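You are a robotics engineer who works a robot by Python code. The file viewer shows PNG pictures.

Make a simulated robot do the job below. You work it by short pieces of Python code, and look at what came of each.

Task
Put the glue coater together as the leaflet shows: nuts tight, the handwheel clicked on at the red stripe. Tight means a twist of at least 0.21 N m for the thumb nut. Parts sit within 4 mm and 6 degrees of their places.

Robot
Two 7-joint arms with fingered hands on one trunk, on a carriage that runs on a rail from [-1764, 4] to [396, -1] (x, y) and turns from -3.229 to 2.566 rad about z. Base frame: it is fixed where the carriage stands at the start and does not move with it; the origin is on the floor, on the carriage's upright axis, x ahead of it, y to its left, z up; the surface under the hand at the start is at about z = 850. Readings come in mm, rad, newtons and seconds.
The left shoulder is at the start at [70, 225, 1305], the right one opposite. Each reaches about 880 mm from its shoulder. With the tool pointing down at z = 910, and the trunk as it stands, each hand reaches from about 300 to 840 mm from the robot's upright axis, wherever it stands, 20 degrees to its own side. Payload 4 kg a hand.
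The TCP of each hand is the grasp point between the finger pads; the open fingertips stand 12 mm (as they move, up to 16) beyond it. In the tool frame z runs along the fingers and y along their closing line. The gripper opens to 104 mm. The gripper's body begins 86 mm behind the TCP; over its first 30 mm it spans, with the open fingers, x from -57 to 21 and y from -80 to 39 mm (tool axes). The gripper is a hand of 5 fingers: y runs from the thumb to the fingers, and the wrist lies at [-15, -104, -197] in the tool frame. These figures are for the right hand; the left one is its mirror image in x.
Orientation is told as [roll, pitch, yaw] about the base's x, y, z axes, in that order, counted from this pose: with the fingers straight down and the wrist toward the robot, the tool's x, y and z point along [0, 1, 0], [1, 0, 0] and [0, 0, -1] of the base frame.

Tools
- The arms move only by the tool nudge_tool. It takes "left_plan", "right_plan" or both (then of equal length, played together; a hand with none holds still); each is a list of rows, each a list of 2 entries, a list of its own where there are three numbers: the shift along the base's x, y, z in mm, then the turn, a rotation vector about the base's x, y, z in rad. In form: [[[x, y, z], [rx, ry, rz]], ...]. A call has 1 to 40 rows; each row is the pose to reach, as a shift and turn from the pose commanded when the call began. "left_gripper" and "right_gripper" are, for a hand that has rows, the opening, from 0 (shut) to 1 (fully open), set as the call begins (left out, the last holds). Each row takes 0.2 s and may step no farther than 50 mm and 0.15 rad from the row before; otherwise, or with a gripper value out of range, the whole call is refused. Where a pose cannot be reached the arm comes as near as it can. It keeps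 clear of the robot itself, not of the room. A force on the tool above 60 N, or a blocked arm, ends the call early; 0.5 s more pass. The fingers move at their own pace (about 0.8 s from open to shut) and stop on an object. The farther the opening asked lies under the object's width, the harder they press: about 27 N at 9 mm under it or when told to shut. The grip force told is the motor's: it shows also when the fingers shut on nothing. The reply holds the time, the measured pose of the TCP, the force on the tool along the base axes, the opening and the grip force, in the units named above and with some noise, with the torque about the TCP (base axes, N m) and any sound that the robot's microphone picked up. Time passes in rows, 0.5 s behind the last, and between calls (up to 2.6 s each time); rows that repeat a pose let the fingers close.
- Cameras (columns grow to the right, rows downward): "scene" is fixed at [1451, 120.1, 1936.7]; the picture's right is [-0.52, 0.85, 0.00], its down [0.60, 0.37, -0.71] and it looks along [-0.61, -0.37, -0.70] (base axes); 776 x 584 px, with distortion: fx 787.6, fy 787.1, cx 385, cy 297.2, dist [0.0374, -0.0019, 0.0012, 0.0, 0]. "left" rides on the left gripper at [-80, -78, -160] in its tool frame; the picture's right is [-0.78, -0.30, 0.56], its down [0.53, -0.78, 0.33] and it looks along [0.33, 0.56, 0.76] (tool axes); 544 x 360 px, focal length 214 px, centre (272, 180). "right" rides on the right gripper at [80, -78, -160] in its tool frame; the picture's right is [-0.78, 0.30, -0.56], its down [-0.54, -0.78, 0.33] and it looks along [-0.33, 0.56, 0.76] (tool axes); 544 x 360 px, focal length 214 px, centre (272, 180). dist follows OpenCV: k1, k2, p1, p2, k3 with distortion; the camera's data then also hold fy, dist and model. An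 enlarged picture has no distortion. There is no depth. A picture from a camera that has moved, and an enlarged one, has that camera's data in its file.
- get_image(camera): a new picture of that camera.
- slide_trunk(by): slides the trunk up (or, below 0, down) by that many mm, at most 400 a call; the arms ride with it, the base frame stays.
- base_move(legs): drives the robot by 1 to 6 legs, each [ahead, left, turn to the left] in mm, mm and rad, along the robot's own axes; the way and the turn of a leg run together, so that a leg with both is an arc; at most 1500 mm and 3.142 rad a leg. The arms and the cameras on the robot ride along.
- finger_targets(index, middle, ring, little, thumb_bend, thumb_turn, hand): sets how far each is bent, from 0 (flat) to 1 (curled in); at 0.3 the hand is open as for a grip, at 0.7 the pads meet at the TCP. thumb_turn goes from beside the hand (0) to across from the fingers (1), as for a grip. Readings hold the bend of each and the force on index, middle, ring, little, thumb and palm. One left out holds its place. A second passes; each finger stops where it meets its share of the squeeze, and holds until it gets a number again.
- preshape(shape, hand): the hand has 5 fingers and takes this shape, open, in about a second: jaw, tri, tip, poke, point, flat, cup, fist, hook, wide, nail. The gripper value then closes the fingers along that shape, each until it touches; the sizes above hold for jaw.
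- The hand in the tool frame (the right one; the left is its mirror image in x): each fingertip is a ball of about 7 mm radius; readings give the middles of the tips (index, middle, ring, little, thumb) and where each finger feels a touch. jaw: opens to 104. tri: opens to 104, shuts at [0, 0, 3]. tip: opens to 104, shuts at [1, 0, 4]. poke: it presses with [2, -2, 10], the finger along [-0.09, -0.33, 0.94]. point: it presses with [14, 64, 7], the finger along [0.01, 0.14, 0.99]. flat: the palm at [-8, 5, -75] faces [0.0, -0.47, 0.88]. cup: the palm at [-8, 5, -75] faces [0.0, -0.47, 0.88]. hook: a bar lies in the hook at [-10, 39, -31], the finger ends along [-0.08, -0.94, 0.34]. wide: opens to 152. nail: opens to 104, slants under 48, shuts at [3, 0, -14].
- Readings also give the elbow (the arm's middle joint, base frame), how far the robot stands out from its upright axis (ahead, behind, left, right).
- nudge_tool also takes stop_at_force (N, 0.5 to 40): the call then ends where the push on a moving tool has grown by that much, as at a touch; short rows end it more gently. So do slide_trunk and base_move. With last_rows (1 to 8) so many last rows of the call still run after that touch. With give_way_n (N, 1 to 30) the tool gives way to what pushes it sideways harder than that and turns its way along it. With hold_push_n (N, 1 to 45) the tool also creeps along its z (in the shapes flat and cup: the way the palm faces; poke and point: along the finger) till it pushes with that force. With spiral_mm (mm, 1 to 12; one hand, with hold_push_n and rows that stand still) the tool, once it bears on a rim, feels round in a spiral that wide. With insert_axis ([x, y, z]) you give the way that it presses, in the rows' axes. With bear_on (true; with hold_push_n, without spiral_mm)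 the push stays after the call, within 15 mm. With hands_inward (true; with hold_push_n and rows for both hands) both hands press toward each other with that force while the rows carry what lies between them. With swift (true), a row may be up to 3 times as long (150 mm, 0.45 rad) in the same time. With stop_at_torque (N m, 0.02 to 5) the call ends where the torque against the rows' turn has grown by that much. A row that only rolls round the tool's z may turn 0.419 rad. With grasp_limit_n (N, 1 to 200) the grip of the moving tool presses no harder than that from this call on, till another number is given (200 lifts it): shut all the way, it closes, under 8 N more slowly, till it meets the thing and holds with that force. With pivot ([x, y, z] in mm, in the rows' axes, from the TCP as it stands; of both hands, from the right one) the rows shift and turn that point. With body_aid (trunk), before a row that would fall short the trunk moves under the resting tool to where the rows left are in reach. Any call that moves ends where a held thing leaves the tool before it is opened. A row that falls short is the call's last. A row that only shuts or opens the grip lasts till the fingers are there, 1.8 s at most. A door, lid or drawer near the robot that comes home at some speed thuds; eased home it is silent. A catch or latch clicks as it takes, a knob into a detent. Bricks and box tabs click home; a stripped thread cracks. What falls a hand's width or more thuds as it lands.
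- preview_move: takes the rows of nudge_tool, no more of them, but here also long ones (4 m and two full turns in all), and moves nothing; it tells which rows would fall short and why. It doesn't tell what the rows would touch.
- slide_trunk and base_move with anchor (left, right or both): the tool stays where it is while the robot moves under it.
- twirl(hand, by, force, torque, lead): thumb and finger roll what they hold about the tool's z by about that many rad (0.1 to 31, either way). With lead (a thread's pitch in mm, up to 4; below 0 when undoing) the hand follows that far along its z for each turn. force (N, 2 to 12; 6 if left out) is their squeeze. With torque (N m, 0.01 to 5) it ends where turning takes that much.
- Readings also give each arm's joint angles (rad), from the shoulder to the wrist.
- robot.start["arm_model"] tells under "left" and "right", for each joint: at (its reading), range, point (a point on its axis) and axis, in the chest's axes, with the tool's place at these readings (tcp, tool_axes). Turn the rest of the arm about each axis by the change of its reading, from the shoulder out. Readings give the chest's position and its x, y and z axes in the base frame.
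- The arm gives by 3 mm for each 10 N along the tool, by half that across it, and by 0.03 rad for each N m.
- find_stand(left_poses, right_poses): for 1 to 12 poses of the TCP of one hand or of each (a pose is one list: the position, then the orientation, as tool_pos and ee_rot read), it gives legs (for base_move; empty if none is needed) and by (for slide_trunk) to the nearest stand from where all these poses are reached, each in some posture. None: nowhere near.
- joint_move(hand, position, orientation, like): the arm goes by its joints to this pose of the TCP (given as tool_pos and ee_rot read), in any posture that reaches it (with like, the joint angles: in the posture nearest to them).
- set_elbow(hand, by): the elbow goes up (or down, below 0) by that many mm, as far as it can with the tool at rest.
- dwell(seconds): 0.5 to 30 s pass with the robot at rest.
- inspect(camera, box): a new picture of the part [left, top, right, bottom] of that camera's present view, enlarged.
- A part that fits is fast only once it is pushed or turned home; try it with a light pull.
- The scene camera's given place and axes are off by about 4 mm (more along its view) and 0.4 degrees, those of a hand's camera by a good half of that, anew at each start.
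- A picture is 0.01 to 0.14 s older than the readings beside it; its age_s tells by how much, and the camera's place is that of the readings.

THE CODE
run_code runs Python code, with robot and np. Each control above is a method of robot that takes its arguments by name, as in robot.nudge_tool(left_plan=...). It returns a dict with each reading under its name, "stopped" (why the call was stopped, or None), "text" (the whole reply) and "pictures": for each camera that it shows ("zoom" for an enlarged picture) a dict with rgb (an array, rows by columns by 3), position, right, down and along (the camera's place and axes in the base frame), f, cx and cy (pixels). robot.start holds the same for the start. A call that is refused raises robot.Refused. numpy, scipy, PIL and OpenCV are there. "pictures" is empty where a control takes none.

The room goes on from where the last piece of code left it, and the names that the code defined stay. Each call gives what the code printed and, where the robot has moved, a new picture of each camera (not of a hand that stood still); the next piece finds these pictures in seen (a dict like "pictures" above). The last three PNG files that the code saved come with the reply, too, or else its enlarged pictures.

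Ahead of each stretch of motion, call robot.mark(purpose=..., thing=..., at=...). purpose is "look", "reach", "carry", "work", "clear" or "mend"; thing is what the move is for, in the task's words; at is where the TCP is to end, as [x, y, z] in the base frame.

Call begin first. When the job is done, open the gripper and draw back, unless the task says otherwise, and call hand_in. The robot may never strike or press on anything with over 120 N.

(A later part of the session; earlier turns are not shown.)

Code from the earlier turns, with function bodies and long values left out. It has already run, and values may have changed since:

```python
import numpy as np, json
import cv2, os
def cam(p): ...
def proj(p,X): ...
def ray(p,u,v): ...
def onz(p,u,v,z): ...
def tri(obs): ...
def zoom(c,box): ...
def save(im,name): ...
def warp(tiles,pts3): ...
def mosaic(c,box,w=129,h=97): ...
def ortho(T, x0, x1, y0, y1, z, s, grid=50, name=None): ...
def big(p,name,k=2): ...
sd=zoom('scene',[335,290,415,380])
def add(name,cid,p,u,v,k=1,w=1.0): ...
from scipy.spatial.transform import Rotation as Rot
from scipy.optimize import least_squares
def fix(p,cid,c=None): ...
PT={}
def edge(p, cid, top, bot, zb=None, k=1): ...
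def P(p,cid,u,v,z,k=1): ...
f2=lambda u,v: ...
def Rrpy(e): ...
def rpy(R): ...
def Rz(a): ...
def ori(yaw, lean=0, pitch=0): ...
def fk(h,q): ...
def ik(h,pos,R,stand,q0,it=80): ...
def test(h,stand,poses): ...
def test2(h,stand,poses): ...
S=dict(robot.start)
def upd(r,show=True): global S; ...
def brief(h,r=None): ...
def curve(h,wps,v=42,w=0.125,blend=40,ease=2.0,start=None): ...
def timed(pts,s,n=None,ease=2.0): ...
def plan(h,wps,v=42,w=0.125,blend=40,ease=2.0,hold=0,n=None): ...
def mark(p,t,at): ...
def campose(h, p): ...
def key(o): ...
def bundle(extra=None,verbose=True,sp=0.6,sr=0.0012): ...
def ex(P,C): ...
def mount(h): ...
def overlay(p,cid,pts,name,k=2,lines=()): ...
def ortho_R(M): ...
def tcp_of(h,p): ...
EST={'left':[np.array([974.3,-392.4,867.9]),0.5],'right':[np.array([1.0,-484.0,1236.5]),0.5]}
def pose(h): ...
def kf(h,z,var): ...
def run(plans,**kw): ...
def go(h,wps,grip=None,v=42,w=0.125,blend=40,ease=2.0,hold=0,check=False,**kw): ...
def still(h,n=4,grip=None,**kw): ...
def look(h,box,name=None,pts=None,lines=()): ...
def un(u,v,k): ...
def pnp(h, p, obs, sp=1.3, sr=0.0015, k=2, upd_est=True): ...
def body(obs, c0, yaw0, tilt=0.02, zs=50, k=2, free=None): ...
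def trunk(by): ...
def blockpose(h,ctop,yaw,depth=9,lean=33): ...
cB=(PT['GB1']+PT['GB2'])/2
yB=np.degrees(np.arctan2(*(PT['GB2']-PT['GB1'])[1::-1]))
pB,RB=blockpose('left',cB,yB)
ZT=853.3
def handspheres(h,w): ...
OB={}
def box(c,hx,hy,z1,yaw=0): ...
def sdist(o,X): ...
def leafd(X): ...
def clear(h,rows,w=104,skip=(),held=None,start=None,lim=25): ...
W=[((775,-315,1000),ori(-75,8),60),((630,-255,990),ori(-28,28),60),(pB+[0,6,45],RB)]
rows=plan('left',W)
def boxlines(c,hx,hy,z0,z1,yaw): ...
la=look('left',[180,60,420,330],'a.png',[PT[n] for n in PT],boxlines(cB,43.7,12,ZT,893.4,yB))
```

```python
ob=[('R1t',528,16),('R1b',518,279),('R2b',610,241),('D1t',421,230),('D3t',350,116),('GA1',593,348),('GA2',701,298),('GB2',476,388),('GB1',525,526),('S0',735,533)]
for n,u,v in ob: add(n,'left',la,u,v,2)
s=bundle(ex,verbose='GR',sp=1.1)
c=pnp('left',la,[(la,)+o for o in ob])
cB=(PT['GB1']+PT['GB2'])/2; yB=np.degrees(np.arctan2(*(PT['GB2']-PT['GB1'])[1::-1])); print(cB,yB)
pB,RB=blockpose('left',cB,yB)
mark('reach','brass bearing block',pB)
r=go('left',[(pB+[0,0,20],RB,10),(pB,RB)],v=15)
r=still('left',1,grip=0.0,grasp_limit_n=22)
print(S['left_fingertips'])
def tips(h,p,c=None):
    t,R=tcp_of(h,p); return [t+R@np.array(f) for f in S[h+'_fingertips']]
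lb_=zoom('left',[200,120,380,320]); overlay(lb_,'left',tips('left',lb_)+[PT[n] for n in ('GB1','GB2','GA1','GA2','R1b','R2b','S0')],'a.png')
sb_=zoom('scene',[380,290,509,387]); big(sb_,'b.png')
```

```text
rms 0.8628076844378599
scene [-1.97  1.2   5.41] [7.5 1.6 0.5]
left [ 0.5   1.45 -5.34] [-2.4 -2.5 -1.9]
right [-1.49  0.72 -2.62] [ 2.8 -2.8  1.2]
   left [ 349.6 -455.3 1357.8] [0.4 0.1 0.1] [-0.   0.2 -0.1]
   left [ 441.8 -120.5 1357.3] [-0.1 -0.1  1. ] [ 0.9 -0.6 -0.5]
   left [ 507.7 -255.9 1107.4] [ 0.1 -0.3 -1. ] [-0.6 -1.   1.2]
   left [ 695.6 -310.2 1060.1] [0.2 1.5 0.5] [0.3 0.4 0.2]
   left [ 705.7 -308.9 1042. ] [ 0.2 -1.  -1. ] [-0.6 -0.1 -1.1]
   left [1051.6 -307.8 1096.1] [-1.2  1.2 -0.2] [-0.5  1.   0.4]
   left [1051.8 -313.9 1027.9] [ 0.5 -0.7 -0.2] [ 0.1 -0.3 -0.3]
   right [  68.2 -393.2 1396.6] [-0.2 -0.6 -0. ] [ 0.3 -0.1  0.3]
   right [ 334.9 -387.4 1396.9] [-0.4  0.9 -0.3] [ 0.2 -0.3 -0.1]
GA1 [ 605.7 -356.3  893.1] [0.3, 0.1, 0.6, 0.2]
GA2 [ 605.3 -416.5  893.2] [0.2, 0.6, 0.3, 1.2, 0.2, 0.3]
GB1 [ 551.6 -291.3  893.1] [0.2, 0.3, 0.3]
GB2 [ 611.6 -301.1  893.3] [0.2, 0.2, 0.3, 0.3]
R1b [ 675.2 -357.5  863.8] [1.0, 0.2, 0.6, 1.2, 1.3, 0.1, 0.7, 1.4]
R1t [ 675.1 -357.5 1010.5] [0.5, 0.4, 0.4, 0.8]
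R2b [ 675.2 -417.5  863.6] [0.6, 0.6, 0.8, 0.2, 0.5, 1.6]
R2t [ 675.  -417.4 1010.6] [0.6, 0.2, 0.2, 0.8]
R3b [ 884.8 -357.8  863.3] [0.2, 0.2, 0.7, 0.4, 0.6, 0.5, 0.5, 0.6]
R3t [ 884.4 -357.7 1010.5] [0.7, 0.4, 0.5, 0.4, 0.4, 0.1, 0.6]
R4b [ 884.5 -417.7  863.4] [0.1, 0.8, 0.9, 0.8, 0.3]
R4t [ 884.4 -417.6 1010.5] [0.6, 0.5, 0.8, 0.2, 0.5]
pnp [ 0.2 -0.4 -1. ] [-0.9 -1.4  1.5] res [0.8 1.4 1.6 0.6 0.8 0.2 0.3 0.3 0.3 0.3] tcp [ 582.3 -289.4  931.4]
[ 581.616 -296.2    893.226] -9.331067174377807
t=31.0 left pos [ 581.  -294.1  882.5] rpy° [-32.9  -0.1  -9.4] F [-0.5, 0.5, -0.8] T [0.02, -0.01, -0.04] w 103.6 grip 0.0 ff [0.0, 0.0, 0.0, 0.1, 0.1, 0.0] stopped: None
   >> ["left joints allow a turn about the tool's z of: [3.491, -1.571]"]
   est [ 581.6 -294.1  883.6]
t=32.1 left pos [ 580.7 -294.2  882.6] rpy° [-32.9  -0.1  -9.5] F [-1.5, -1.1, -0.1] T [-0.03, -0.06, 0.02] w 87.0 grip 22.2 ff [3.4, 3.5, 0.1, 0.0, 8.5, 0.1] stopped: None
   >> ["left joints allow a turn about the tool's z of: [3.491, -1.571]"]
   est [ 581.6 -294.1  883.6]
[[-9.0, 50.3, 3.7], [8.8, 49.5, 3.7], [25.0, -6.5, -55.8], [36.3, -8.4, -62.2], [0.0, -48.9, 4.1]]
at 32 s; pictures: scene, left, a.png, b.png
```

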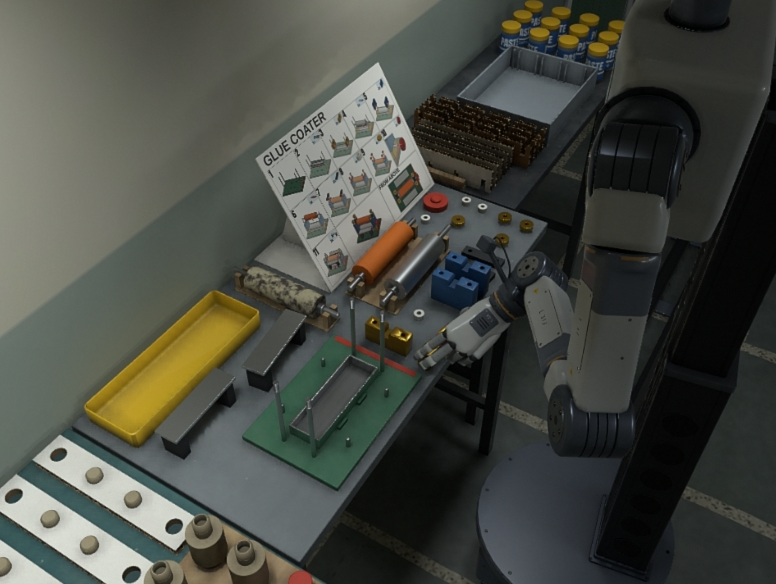

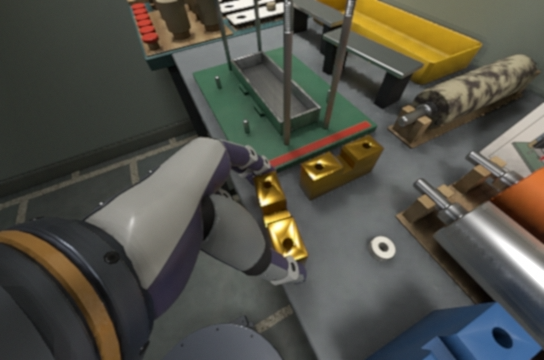

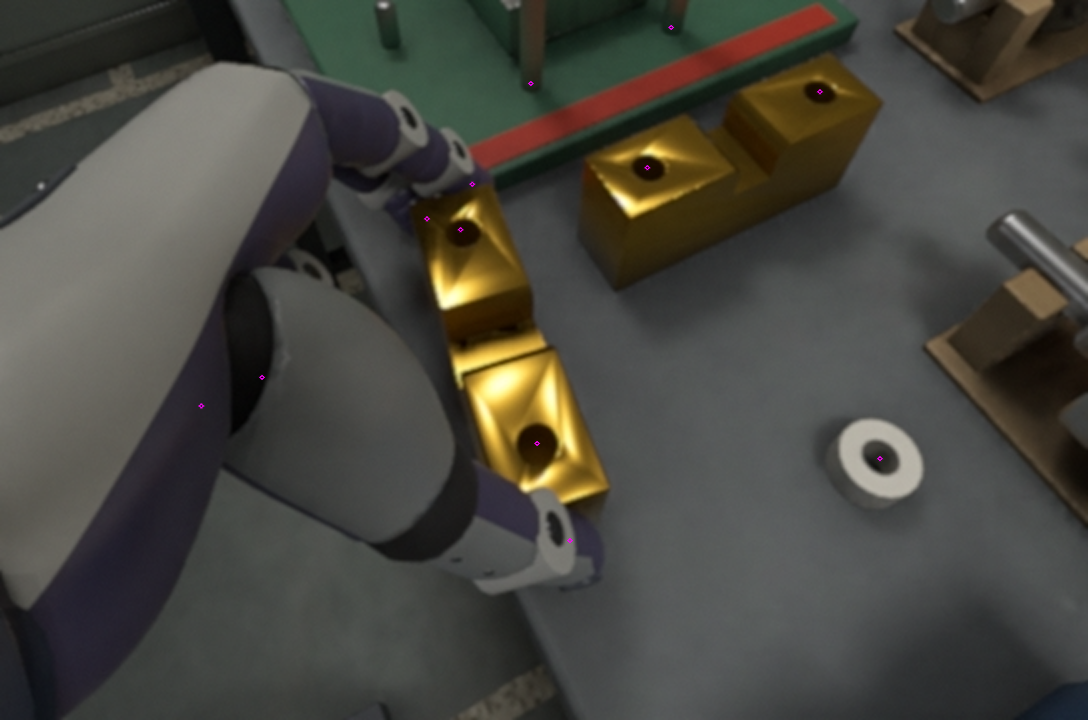

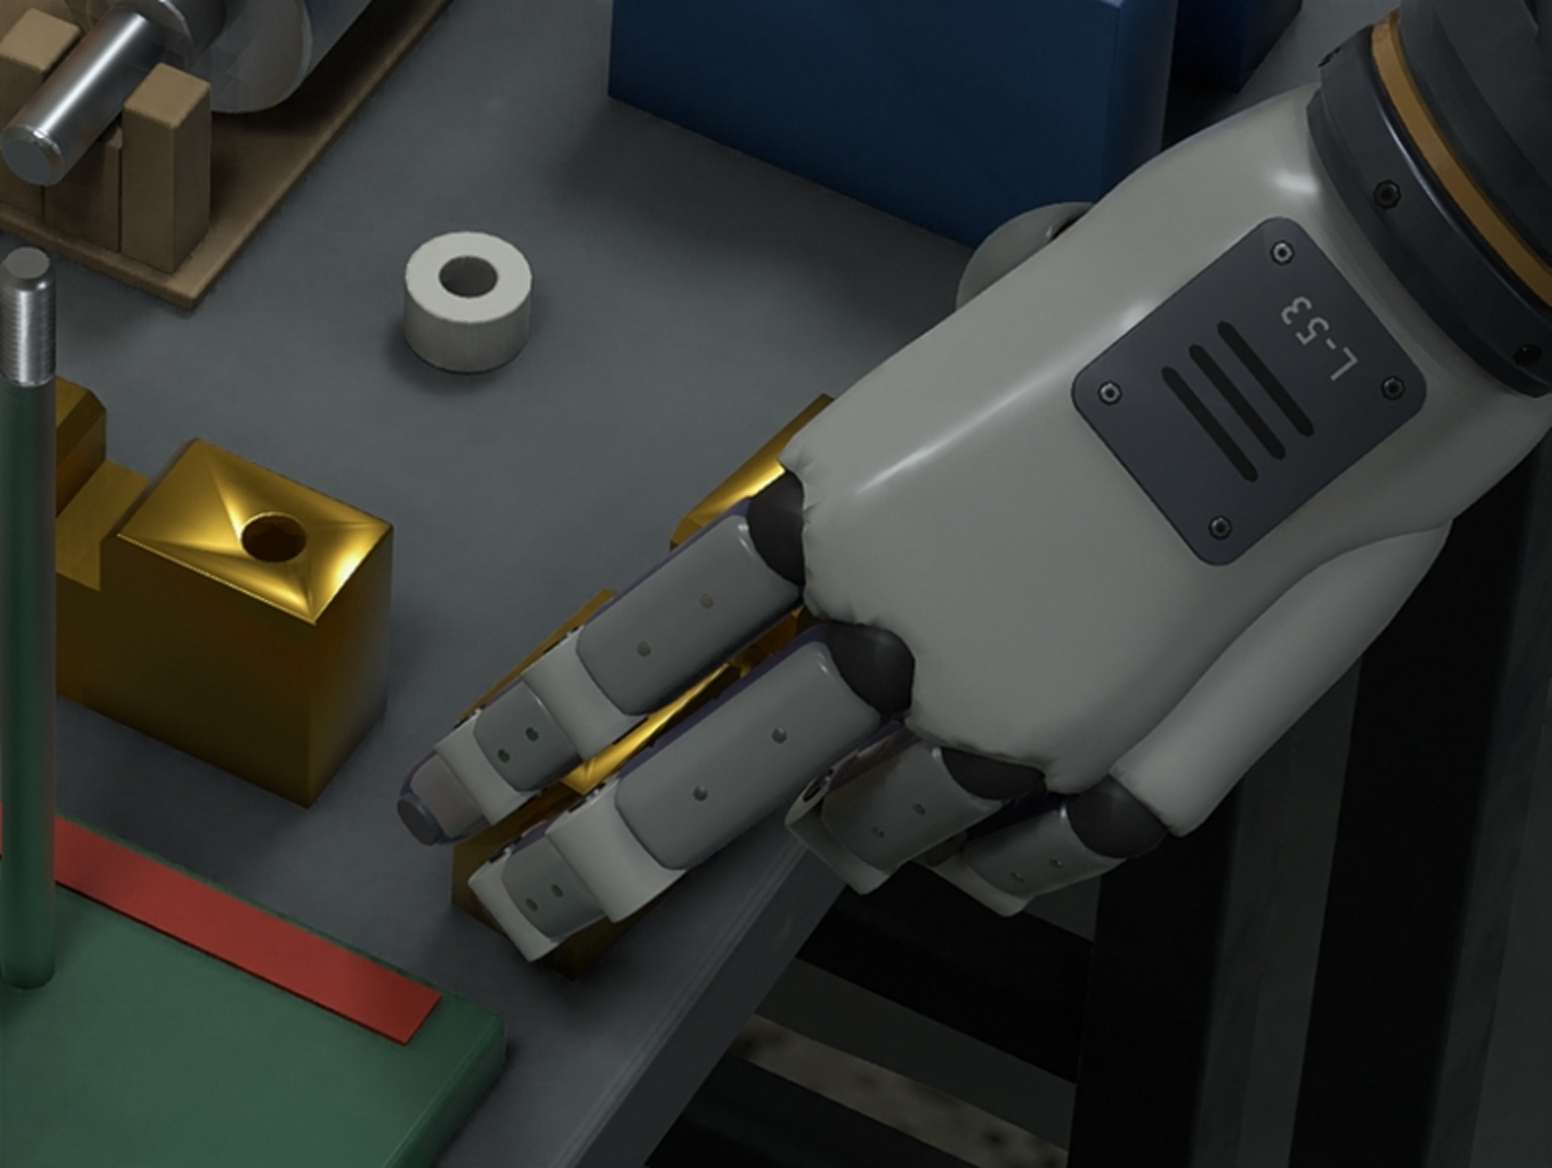

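```python
def heldbox(h,c,hx,hy,z0,z1,yaw,r=3):
    p,R=pose(h); Rr=Rz(np.radians(yaw)); X=[]
    for a in np.linspace(-hx+r,hx-r,max(2,int(hx/6))):
        for b in np.linspace(-hy+r,hy-r,max(2,int(hy/6))):
            for z in (z0+r,z1-r): X.append(np.r_[R.T@(np.r_[c[:2],z]+Rr@[a,b,0]-p),r])
    return np.array(X)
held=heldbox('left',cB,44,12,ZT,893.2,yB); del OB['GB']
FAR=(PT['R3t']+PT['R4t'])/2; NEAR=(PT['R1t']+PT['R2t'])/2; print(FAR,NEAR)
p,R=pose('left'); dR=Rz(np.radians(-90-yB)); Rf=dR@R; off=dR@(cB-p)
hov=np.r_[FAR[:2]-off[:2],FAR[2]+8+(p[2]-ZT)]; print(hov)
W=[(p+[0,0,55],R,35),((700,-275,1035),Rz(np.radians(-50))@R,80),(hov+[-15,15,22],Rf,25),(hov,Rf)]
rows=go('left',W,check=True,v=36,w=0.11); clear('left',rows,87,held=held,skip=('table',))
```

```text
[ 884.371 -387.638 1010.525] [ 675.046 -387.439 1010.561]
[ 886.428 -387.32  1048.872]
18 every row is in reach
left fingertips at the last pose, as now bent (base frame): [[877.0, -437.0, 1049.0], [892.0, -437.0, 1040.0], [938.0, -380.0, 1081.0], [951.0, -379.0, 1081.0], [884.0, -338.0, 1045.0]]
clearance {'R3': (8.7, 'row18.0', 'held'), 'R4': (8.8, 'row18.0', 'held'), 'base': (8.5, 'row0.0', (10, 50, 4))}
at 32 s; pictures: scene
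```

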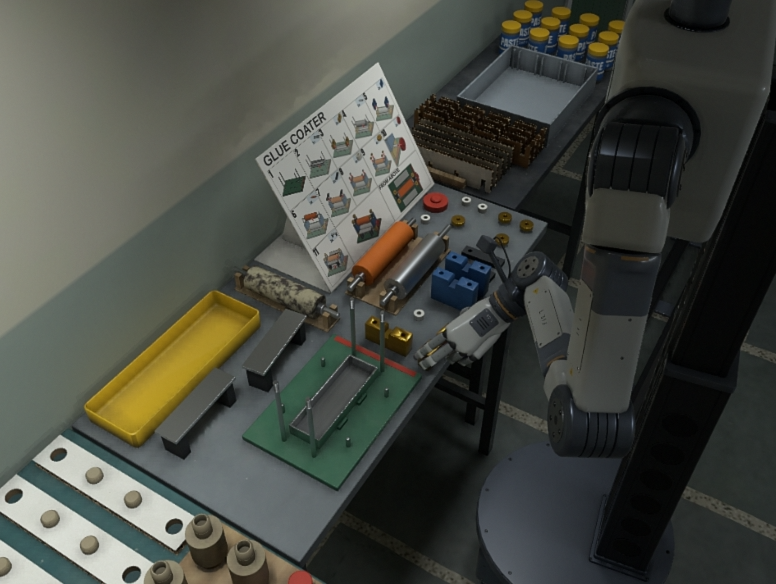

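```python
g0=zoom('left',[200,120,380,320])
mark('carry','brass bearing block',hov)
r=go('left',W,v=36,w=0.11)
g1=zoom('left',[200,120,380,320]); 
im=np.hstack([g0['rgb'][:,150:400],g1['rgb'][:,150:400]]); save(cv2.resize(im,None,fx=3,fy=3,interpolation=cv2.INTER_CUBIC),'c.png')
g2=look('left',[200,90,440,330],'a.png',[PT[n] for n in PT])
s9=zoom('scene',[230,340,359,470]); big(s9,'b.png')
```

```text
t=36.3 left pos [ 886.  -388.2 1047.8] rpy° [-33.    0.2 -89.7] F [0.2, 0.0, -5.8] T [0.0, -0.01, -0.04] w 83.4 grip 22.0 ff [10.8, 10.9, 0.0, 0.0, 21.6, 0.0] stopped: None
   >> ["left joints allow a turn about the tool's z of: [1.745, -0.175]"]
   est [ 886.2 -387.8 1048.3]
at 36 s; pictures: scene, left, c.png, a.png, b.png
```

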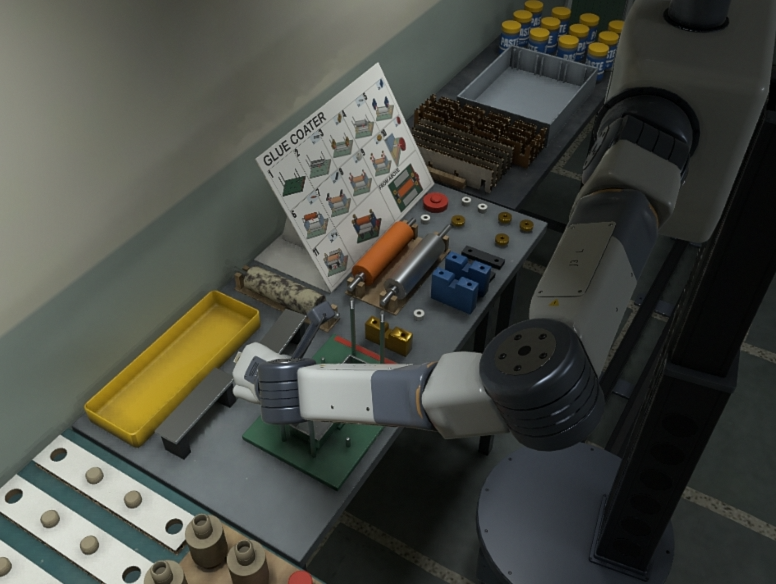

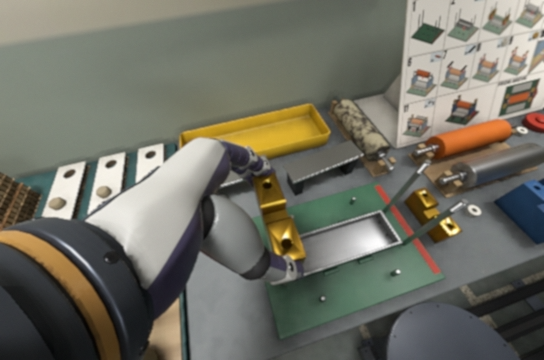

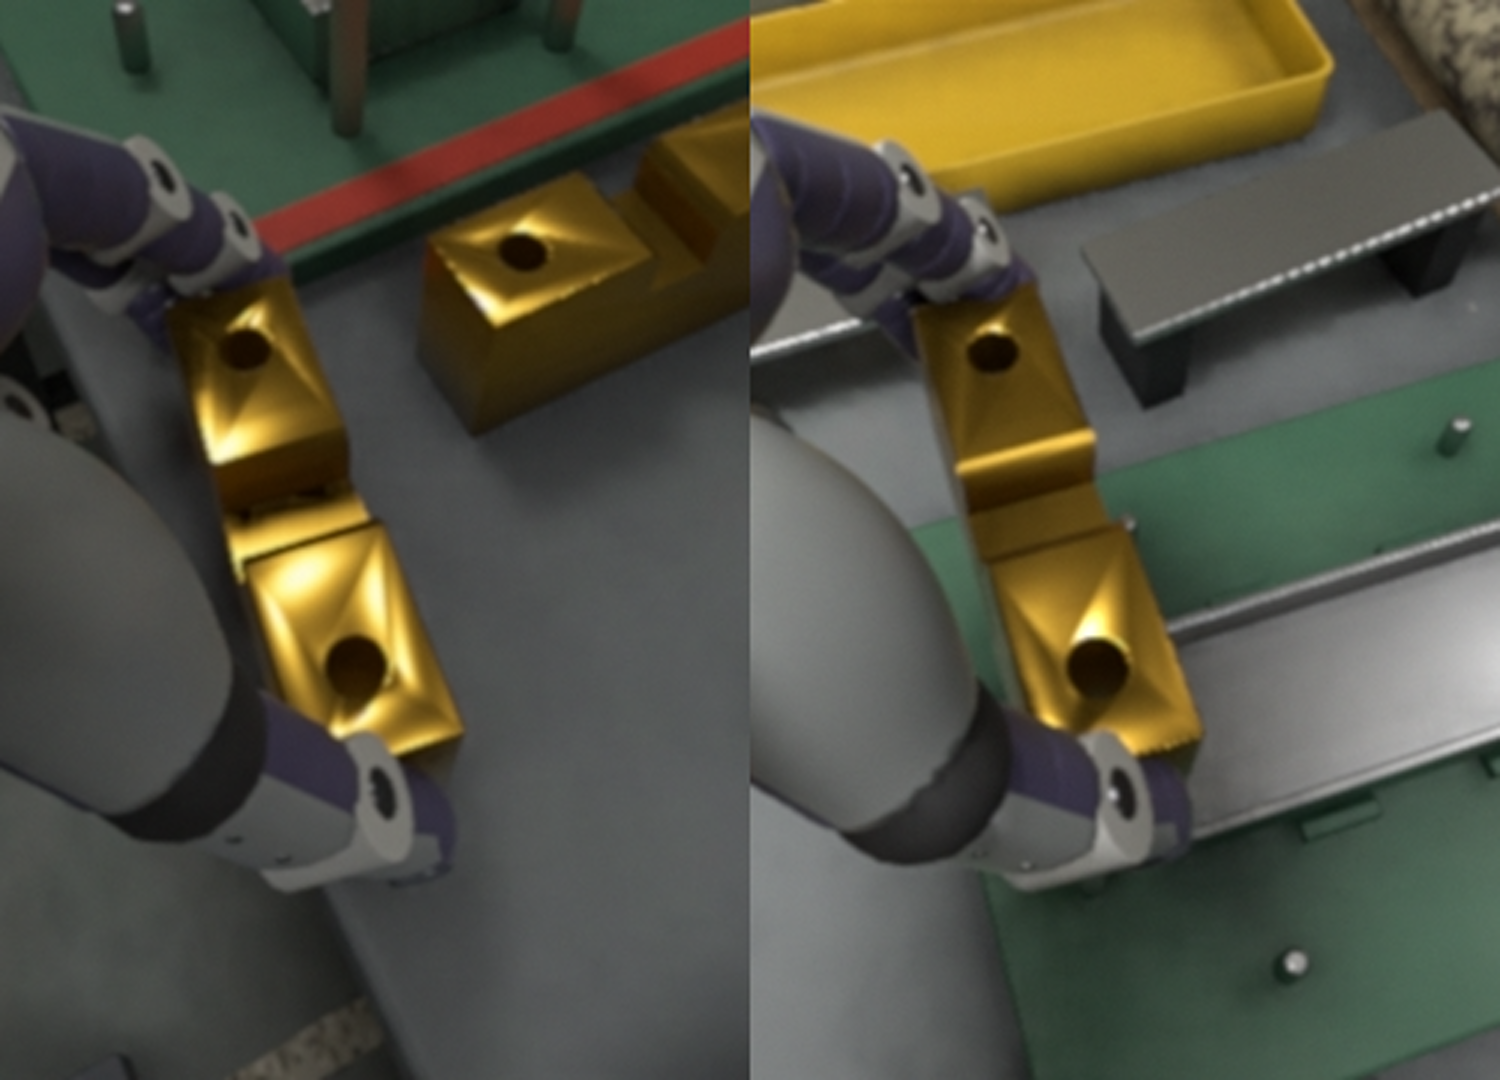

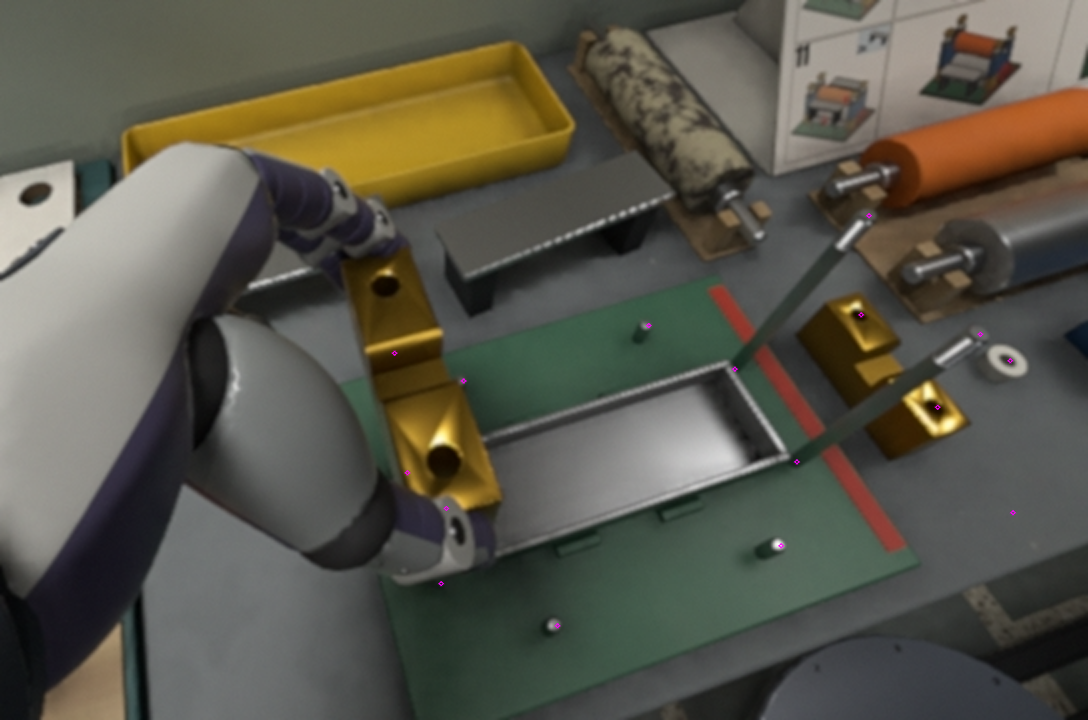

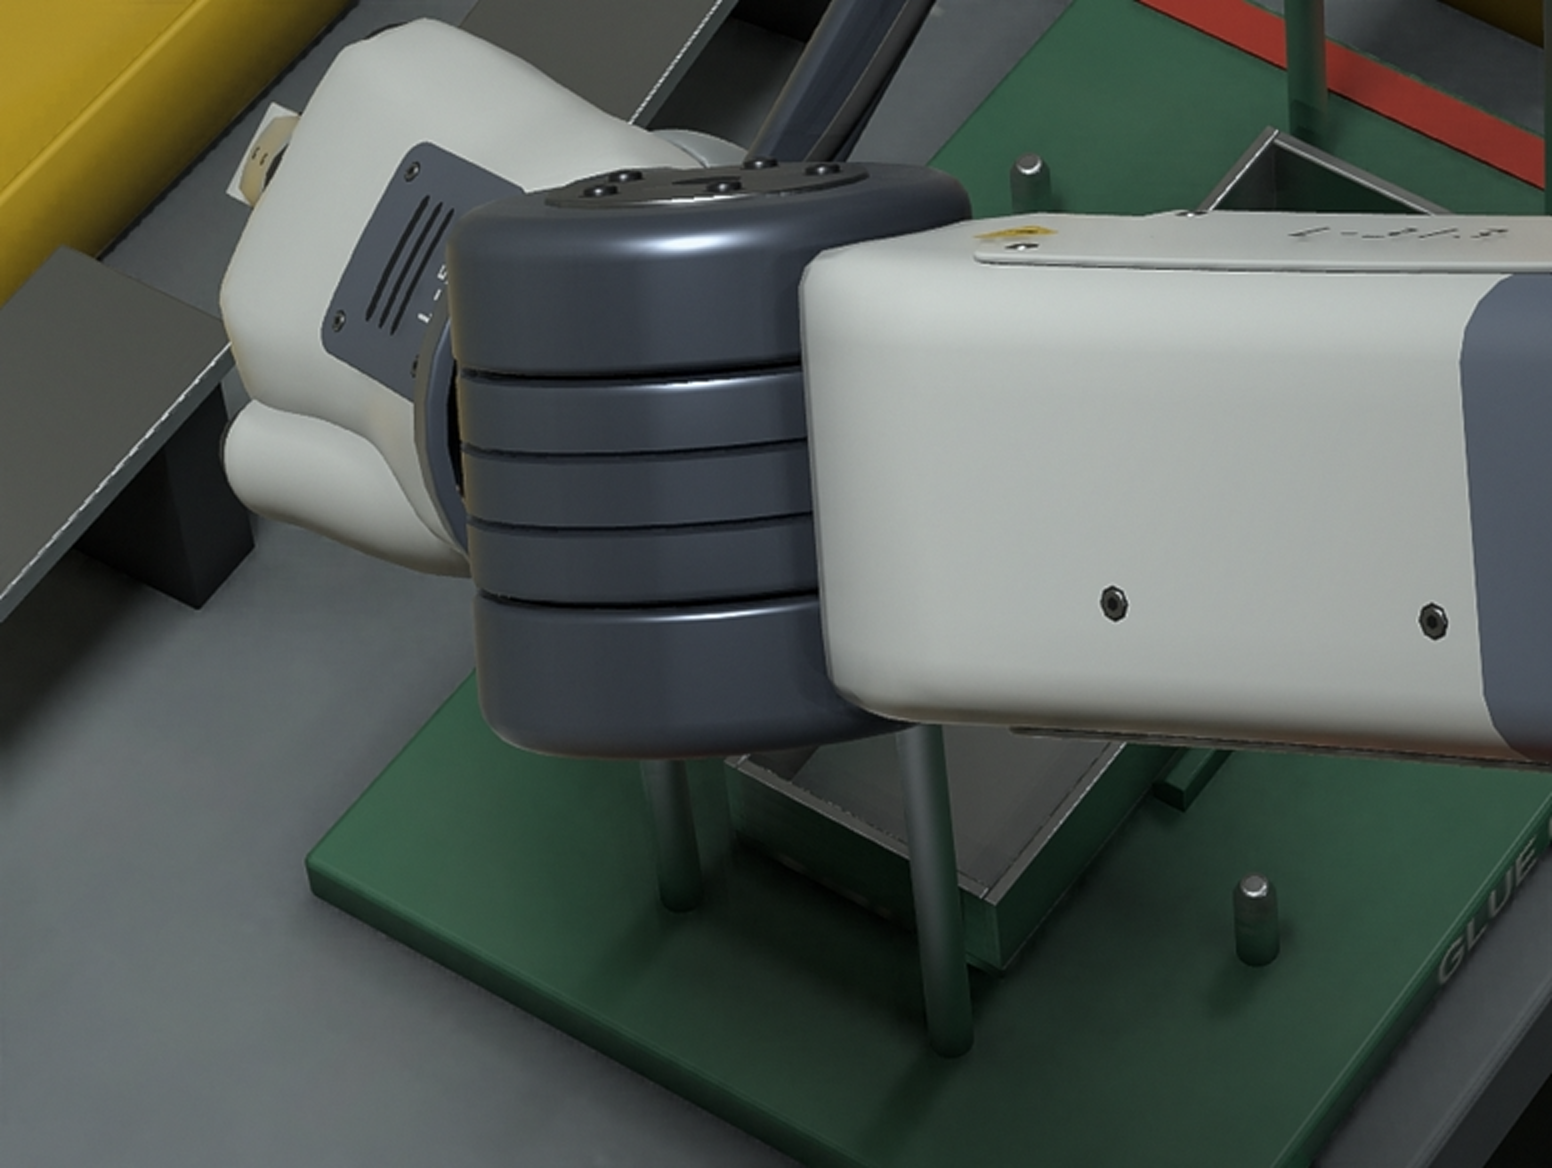

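```python
ob=[('D1t',778,545),('D2t',646,326),('D3t',554,625),('R1t',977,334),('R2t',868,216),('GA1',935,408),('GA2',858,314),('S0',1007,360),('D4t',460,381)]
for n,u,v in ob: add(n,'left',g2,u,v,2)
c=pnp('left',g2,[(g2,)+o for o in ob],upd_est=False)
g3=zoom('left',[235,165,325,225]); g4=zoom('left',[240,210,330,270])
big(g3,'a.png'); big(g4,'b.png')
```

```text
pnp [ 0.8 -0.2  0.6] [-0.7  1.6 -0.5] res [0.3 0.5 0.4 0.1 0.8 0.5 0.4 0.4 0.5] tcp [ 884.5 -388.4 1047.8]
at 36 s; pictures: a.png, b.png
```

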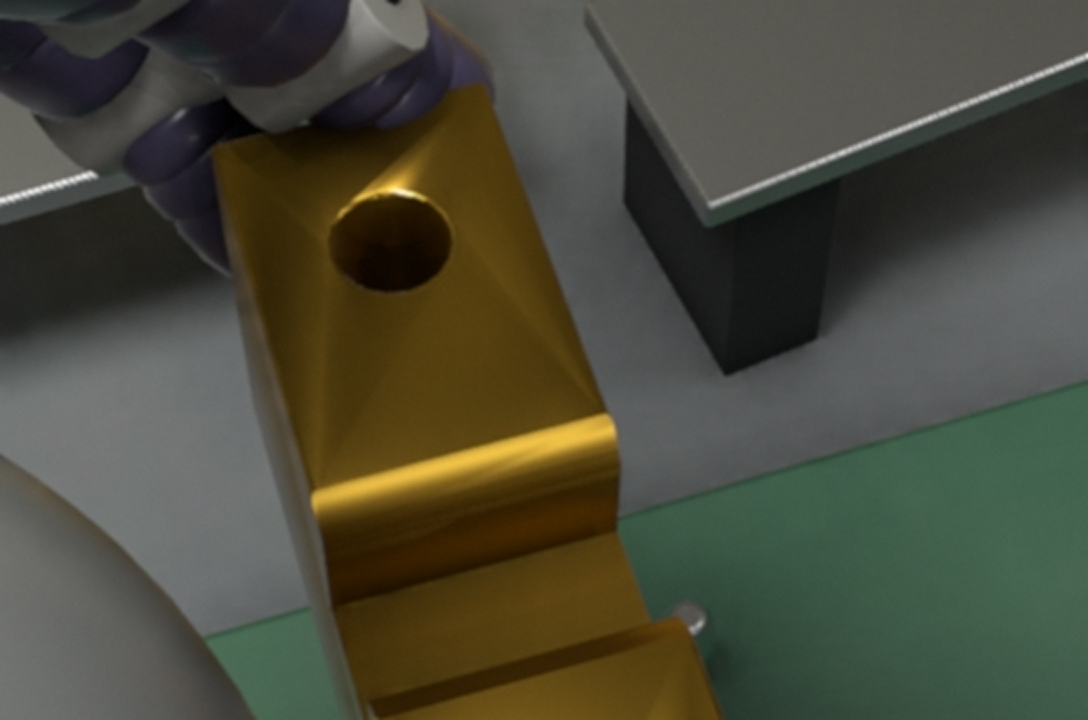

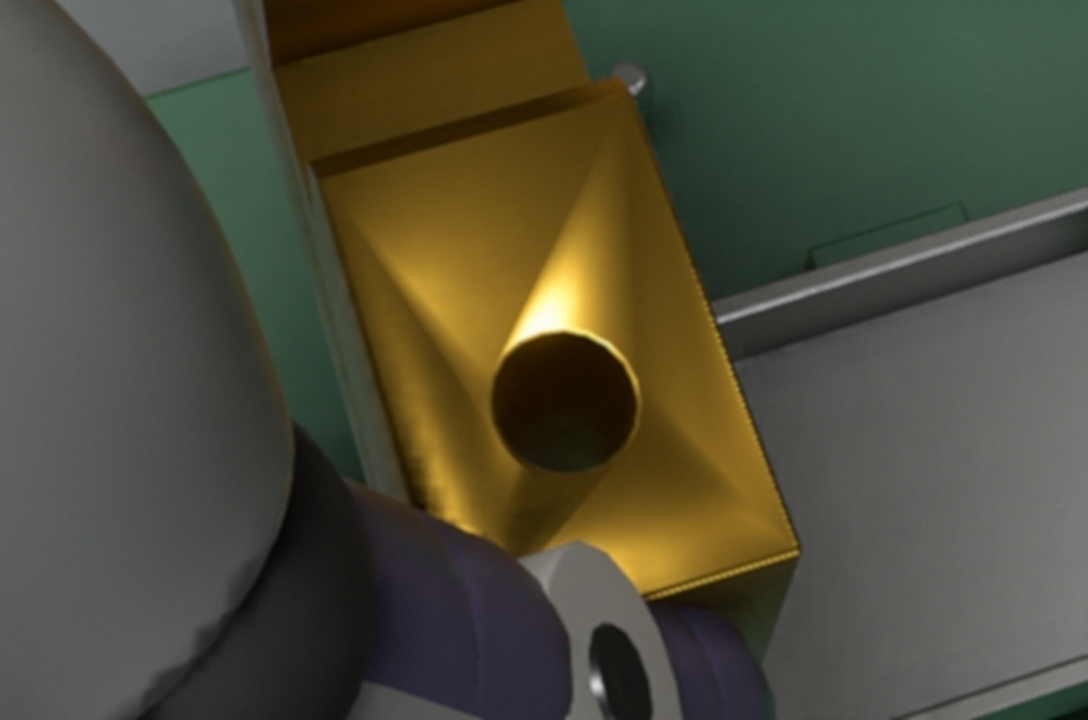

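```python
def onplane(q,u,v,X0,n):
    d=ray(q,u,v); return q['position']+d*((np.array(X0)-q['position'])@n)/(d@n)
qs=fix(sd,'scene'); cA=(PT['GA1']+PT['GA2'])/2; print(cA)
for u,v in [(474,316),(452,305),(475,299),(485,291),(590,335),(586,433),(322,217)]: print(onplane(qs,u,v,cA+[12,0,0],np.array([1,0,0.]))-cA)
def body2(obs,lines,c0,yaw0,tilt=0.05,zs=50,k=2,yaws=1):
    def res(x):
        R=Rot.from_rotvec([x[3],x[4],0]).as_matrix()@Rz(x[5]); r=[]
        for q,m,u,v in obs:
            X=x[:3]+R@np.array(m,float); d=(X-q['position'])@q['along']; r+=list((proj(q,X)-un(u,v,k))*d/q['f']/0.2)
        for q,m1,m2,u,v in lines:
            A=x[:3]+R@np.array(m1,float); B=x[:3]+R@np.array(m2,float); n=np.cross(B-A,ray(q,*un(u,v,k))); r+=[(A-q['position'])@n/np.linalg.norm(n)/0.15]
        return np.r_[r,x[3]/tilt,x[4]/tilt,(x[2]-c0[2])/zs]
    s=least_squares(res,np.r_[c0,0,0,np.radians(yaw0)],x_scale=[1,1,1,.01,.01,.01]); x=s.x
    sd_=np.sqrt(np.diag(np.linalg.inv(s.jac.T@s.jac)))
    print('body',np.round(x[:3],1),'tilt°',np.round(np.degrees(x[3:5]),2),'yaw°',round(np.degrees(x[5]),2),'sd',np.round(sd_[:3],1),np.round(np.degrees(sd_[3:]),1),'res',np.round(s.fun*.2,1))
    return x[:3],Rot.from_rotvec([x[3],x[4],0]).as_matrix()@Rz(x[5])
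q3=fix(g3,'left',c); q4=fix(g4,'left',c); HL=43.6
cb,Rb=body2([(q3,(0,-30,0),391,240),(q4,(0,30,0),566,400),(q3,(12,-HL,0),213,148),(q3,(-12,-HL,0),487,84),(q4,(-12,HL,0),799,550)],
  [(q3,(12,-40,-40),(12,40,-40),257,420),(q3,(12,-40,-40),(12,40,-40),312,610),(q4,(12,-40,-40),(12,40,-40),365,480),(q4,(-12,HL,0),(-12,HL,-40),762,660),(q3,(12,-40,0),(12,40,0),312,493),(q4,(12,-40,0),(12,40,0),412,500),(q3,(-12,-40,0),(-12,40,0),608,414)],[884,-388,1058],0,zs=1.0)
print('hole bottoms',cb+Rb@[0,30,-40],cb+Rb@[0,-30,-40],'rods',PT['R3t'],PT['R4t'])
```

```text
[ 605.48  -386.395  893.164]
[ 12.      6.77  -13.313]
[ 12.     -0.427 -12.826]
[12.     7.065 -6.161]
[12.    10.285 -1.094]
[12.    43.977 -0.049]
[ 12.     43.603 -40.991]
[ 12.    -43.244  -0.408]
body [ 883.5 -388.8 1055.2] tilt° [ 0.91 -1.5 ] yaw° -0.92 sd [0.1 0.2 0.4] [0.3 0.2 0.1] res [ 0.1  0.2 -0.1  0.1 -0.2 -0.   0.  -0.2  0.3 -0.2  0.1 -0.2  0.   0.  -0.1 -0.3  0.3  0.1 -0.1 -0.6]
hole bottoms [ 885.03  -358.144 1015.754] [ 884.082 -418.128 1014.78 ] rods [ 884.355 -357.675 1010.501] [ 884.387 -417.601 1010.548]
at 36 s; pictures: none, as the robot has not moved
```

```python
def align(h,cb,Rb,bottom,target,gain=0.8,Rt=np.eye(3)):
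    p,R=pose(h); rv=Rot.from_matrix(Rt@Rb.T).as_rotvec(); rv[:2]*=gain; dR=Rot.from_rotvec(rv).as_matrix()
    B=cb+Rb@np.array(bottom,float); return np.array(target)+dR@(p-B), dR@R, B
pt,Rt,B=align('left',cb,Rb,[0,0,-40],FAR+[0,0,2]); print(pt,B)
pe=pt+[0,0,863.5-FAR[2]-2]
mark('carry','brass bearing block',pe)
rows=plan('left',[(pt,Rt)],v=1.5,w=0.02,ease=0)
p0,R0_=pose('left'); rv=rows[-1][1]
for z in list(np.arange(-4,-20,-4))+list(np.linspace(-24,pe[2]-pt[2]-4,16)): rows.append([list(map(float,pt-p0+[0,0,z])),rv])
clear('left',rows,87,skip=('base',))
r=run({'left':(rows,None)},stop_at_force=7)
g5=look('left',[170,60,420,330],'a.png',[PT[n] for n in PT])
```

```text
[ 886.684 -386.861 1045.481] [ 884.556 -388.136 1015.267]
clearance {'R3': (8.5, 'row22.0', (0, -50, 3)), 'R4': (8.3, 'row22.0', (-7, 50, 4)), 'table': (22.7, 'row22.0', (10, 50, 4)), 'tray': (15.5, 'row22.0', (-7, 50, 4))}
t=38.6 left pos [ 887.3 -386.1 1022.9] rpy° [-34.2  -0.5 -89.2] F [-1.0, -2.4, -7.1] T [-0.04, -0.01, -0.03] w 83.1 grip 22.2 ff [11.1, 11.3, 0.0, 0.0, 20.9, 0.0] stopped: stopped in row 8 (left hand): the force on the tool changed by as much as was asked; the commanded pose now lies on the row's line, as far along as the tool got
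   >> ["left joints allow a turn about the tool's z of: [1.745, -0.175]", "stopped in row 8 (left hand): the force on the tool changed by as much as was asked; the commanded pose now lies on the row's line, as far along as the tool got"]
   est [ 887.3 -386.1 1022.2]
at 39 s; pictures: scene, left, a.png
```

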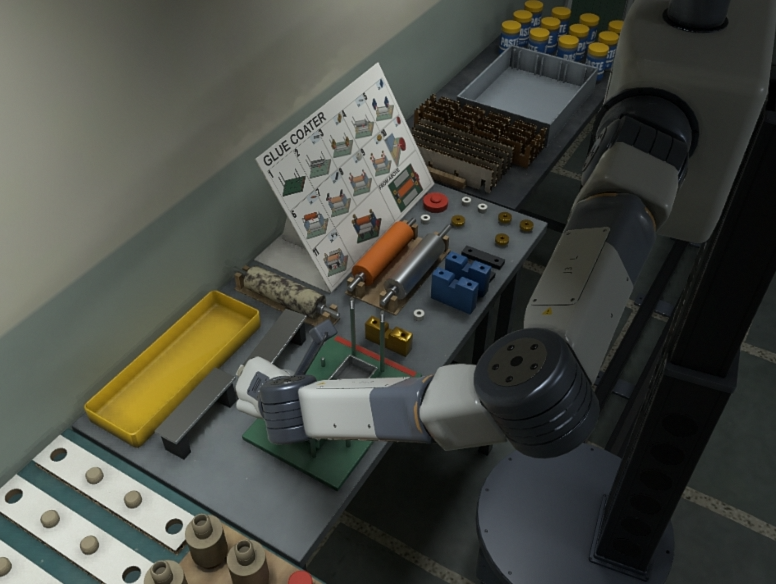

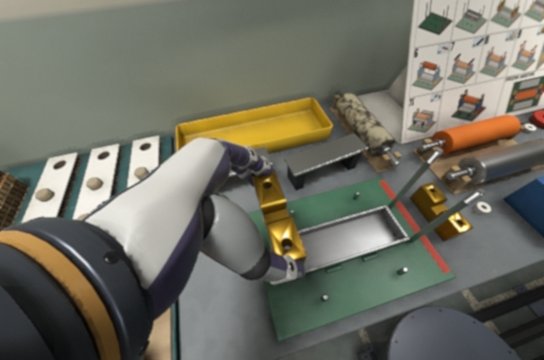

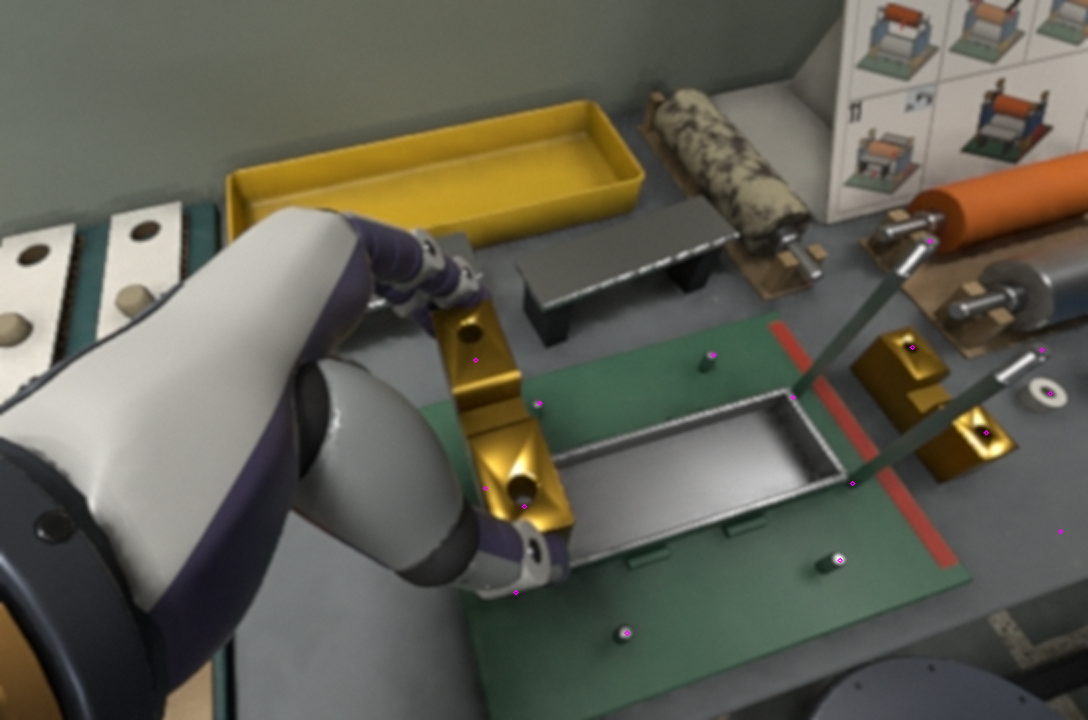

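```python
ob=[('D1t',838,560),('D2t',710,356),('D3t',624,633),('R1t',1039,353),('R2t',928,242),('GA1',984,433),('GA2',910,347),('S0',1047,393),('D4t',536,405)]
for n,u,v in ob: add(n,'left',g5,u,v,2)
c=pnp('left',g5,[(g5,)+o for o in ob],upd_est=False)
g3=zoom('left',[235,165,325,225]); g4=zoom('left',[240,210,330,270])
big(g3,'a.png'); big(g4,'b.png')
```

```text
pnp [ 0.9 -1.1  0.6] [-1.2  1.7  1.1] res [0.6 0.6 0.7 0.7 0.5 0.3 0.3 0.4 0.9] tcp [ 885.  -387.4 1022.4]
at 39 s; pictures: a.png, b.png
```

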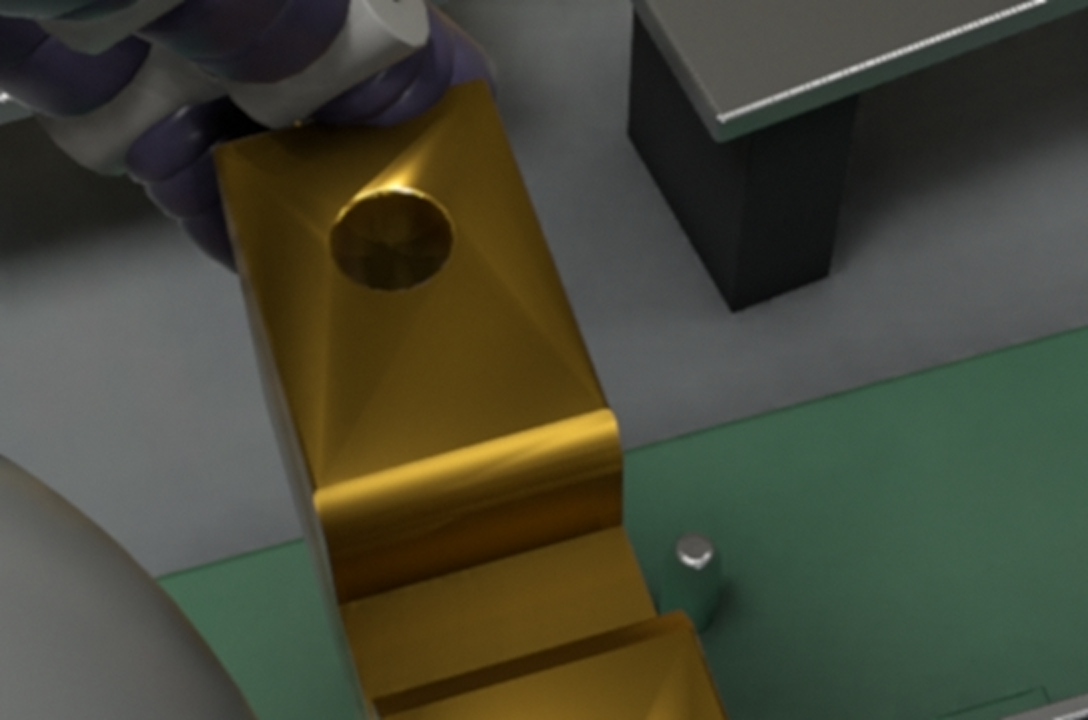

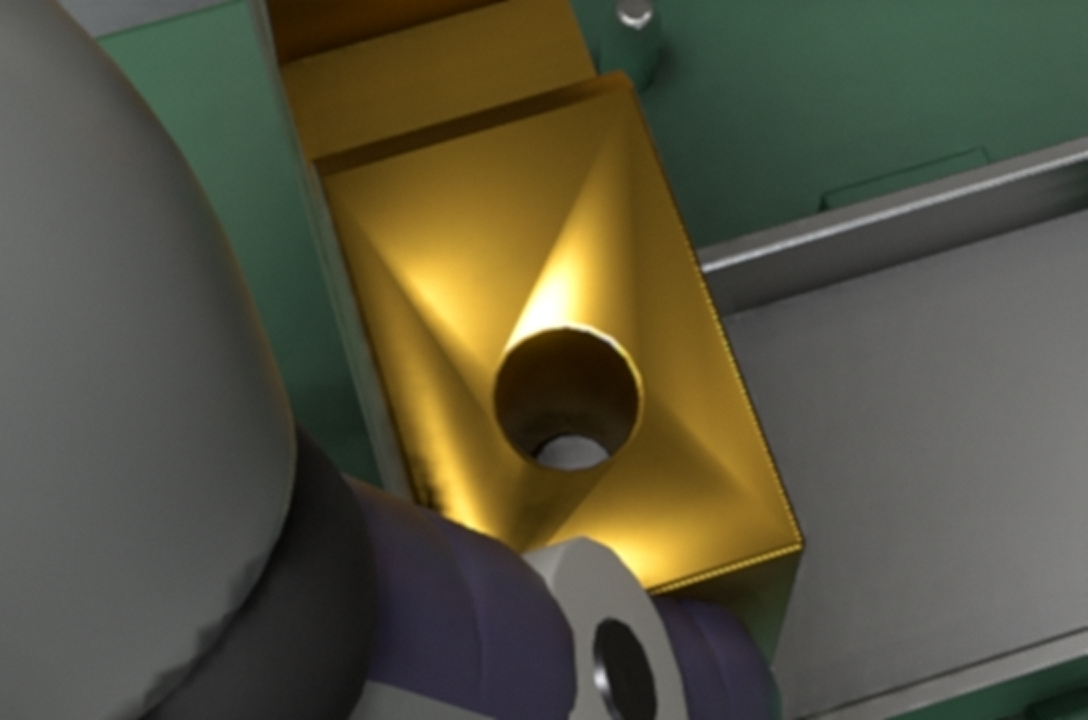

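```python
q3=fix(g3,'left',c); q4=fix(g4,'left',c)
cb,Rb=body2([(q3,(0,-30,0),392,238),(q4,(0,30,0),569,397),(q3,(12,-HL,0),214,148),(q3,(-12,-HL,0),488,80),(q4,(-12,HL,0),803,545)],
  [(q3,(12,-40,-40),(12,40,-40),303,540),(q4,(12,-40,-40),(12,40,-40),378,490),(q4,(-12,HL,0),(-12,HL,-40),772,660),(q3,(12,-40,0),(12,40,0),314,493),(q4,(12,-40,0),(12,40,0),416,505),(q3,(-12,-40,0),(-12,40,0),610,409)],[884,-388,1030],0,zs=1.0)
print('hole bottoms',cb+Rb@[0,30,-40],cb+Rb@[0,-30,-40],'rods',PT['R3t'],PT['R4t'])
print(P(g4,'left',0,0,0), onz(q4,*un(574,468,2),1010.5))
```

```text
body [ 884.  -387.7 1030. ] tilt° [0.38 0.5 ] yaw° -0.33 sd [0.1 0.2 0.4] [0.3 0.2 0.1] res [ 0.2  0.2 -0.2  0.1 -0.1  0.   0.1 -0.1  0.2 -0.2 -0.2  0.2 -0.2 -0.1 -0.3  0.3  0.   0.  -0. ]
hole bottoms [ 883.772 -357.409  990.162] [ 883.427 -417.407  989.766] rods [ 884.355 -357.675 1010.501] [ 884.387 -417.601 1010.548]
[ 962.987 -974.811    0.   ] [ 882.609 -358.817 1010.5  ]
at 39 s; pictures: none, as the robot has not moved
```

```python
p,R=pose('left'); dz=863.5-990
mark('carry','brass bearing block',p+[-1,-1,dz])
rows=[[[-0.9,-0.9,-1],[0,0,0]]]+[[[-0.9,-0.9,float(z)],[0,0,0]] for z in np.linspace(-5,dz-4,20)]
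r=run({'left':(rows,None)},stop_at_force=11)
g5=look('left',[170,60,420,330],'a.png',[PT[n] for n in PT])
```

```text
t=44.4 left pos [ 886.2 -388.5  894.8] rpy° [-34.2  -0.6 -89.2] F [0.9, 0.0, -1.3] T [0.01, 0.0, -0.03] w 83.0 grip 21.7 ff [9.8, 11.3, 0.0, 0.0, 20.9, 0.0] stopped: None
   >> ["left joints allow a turn about the tool's z of: [0.873, -0.349]"]
   est [ 886.3 -388.   893.7]
at 44 s; pictures: scene, left, a.png
```

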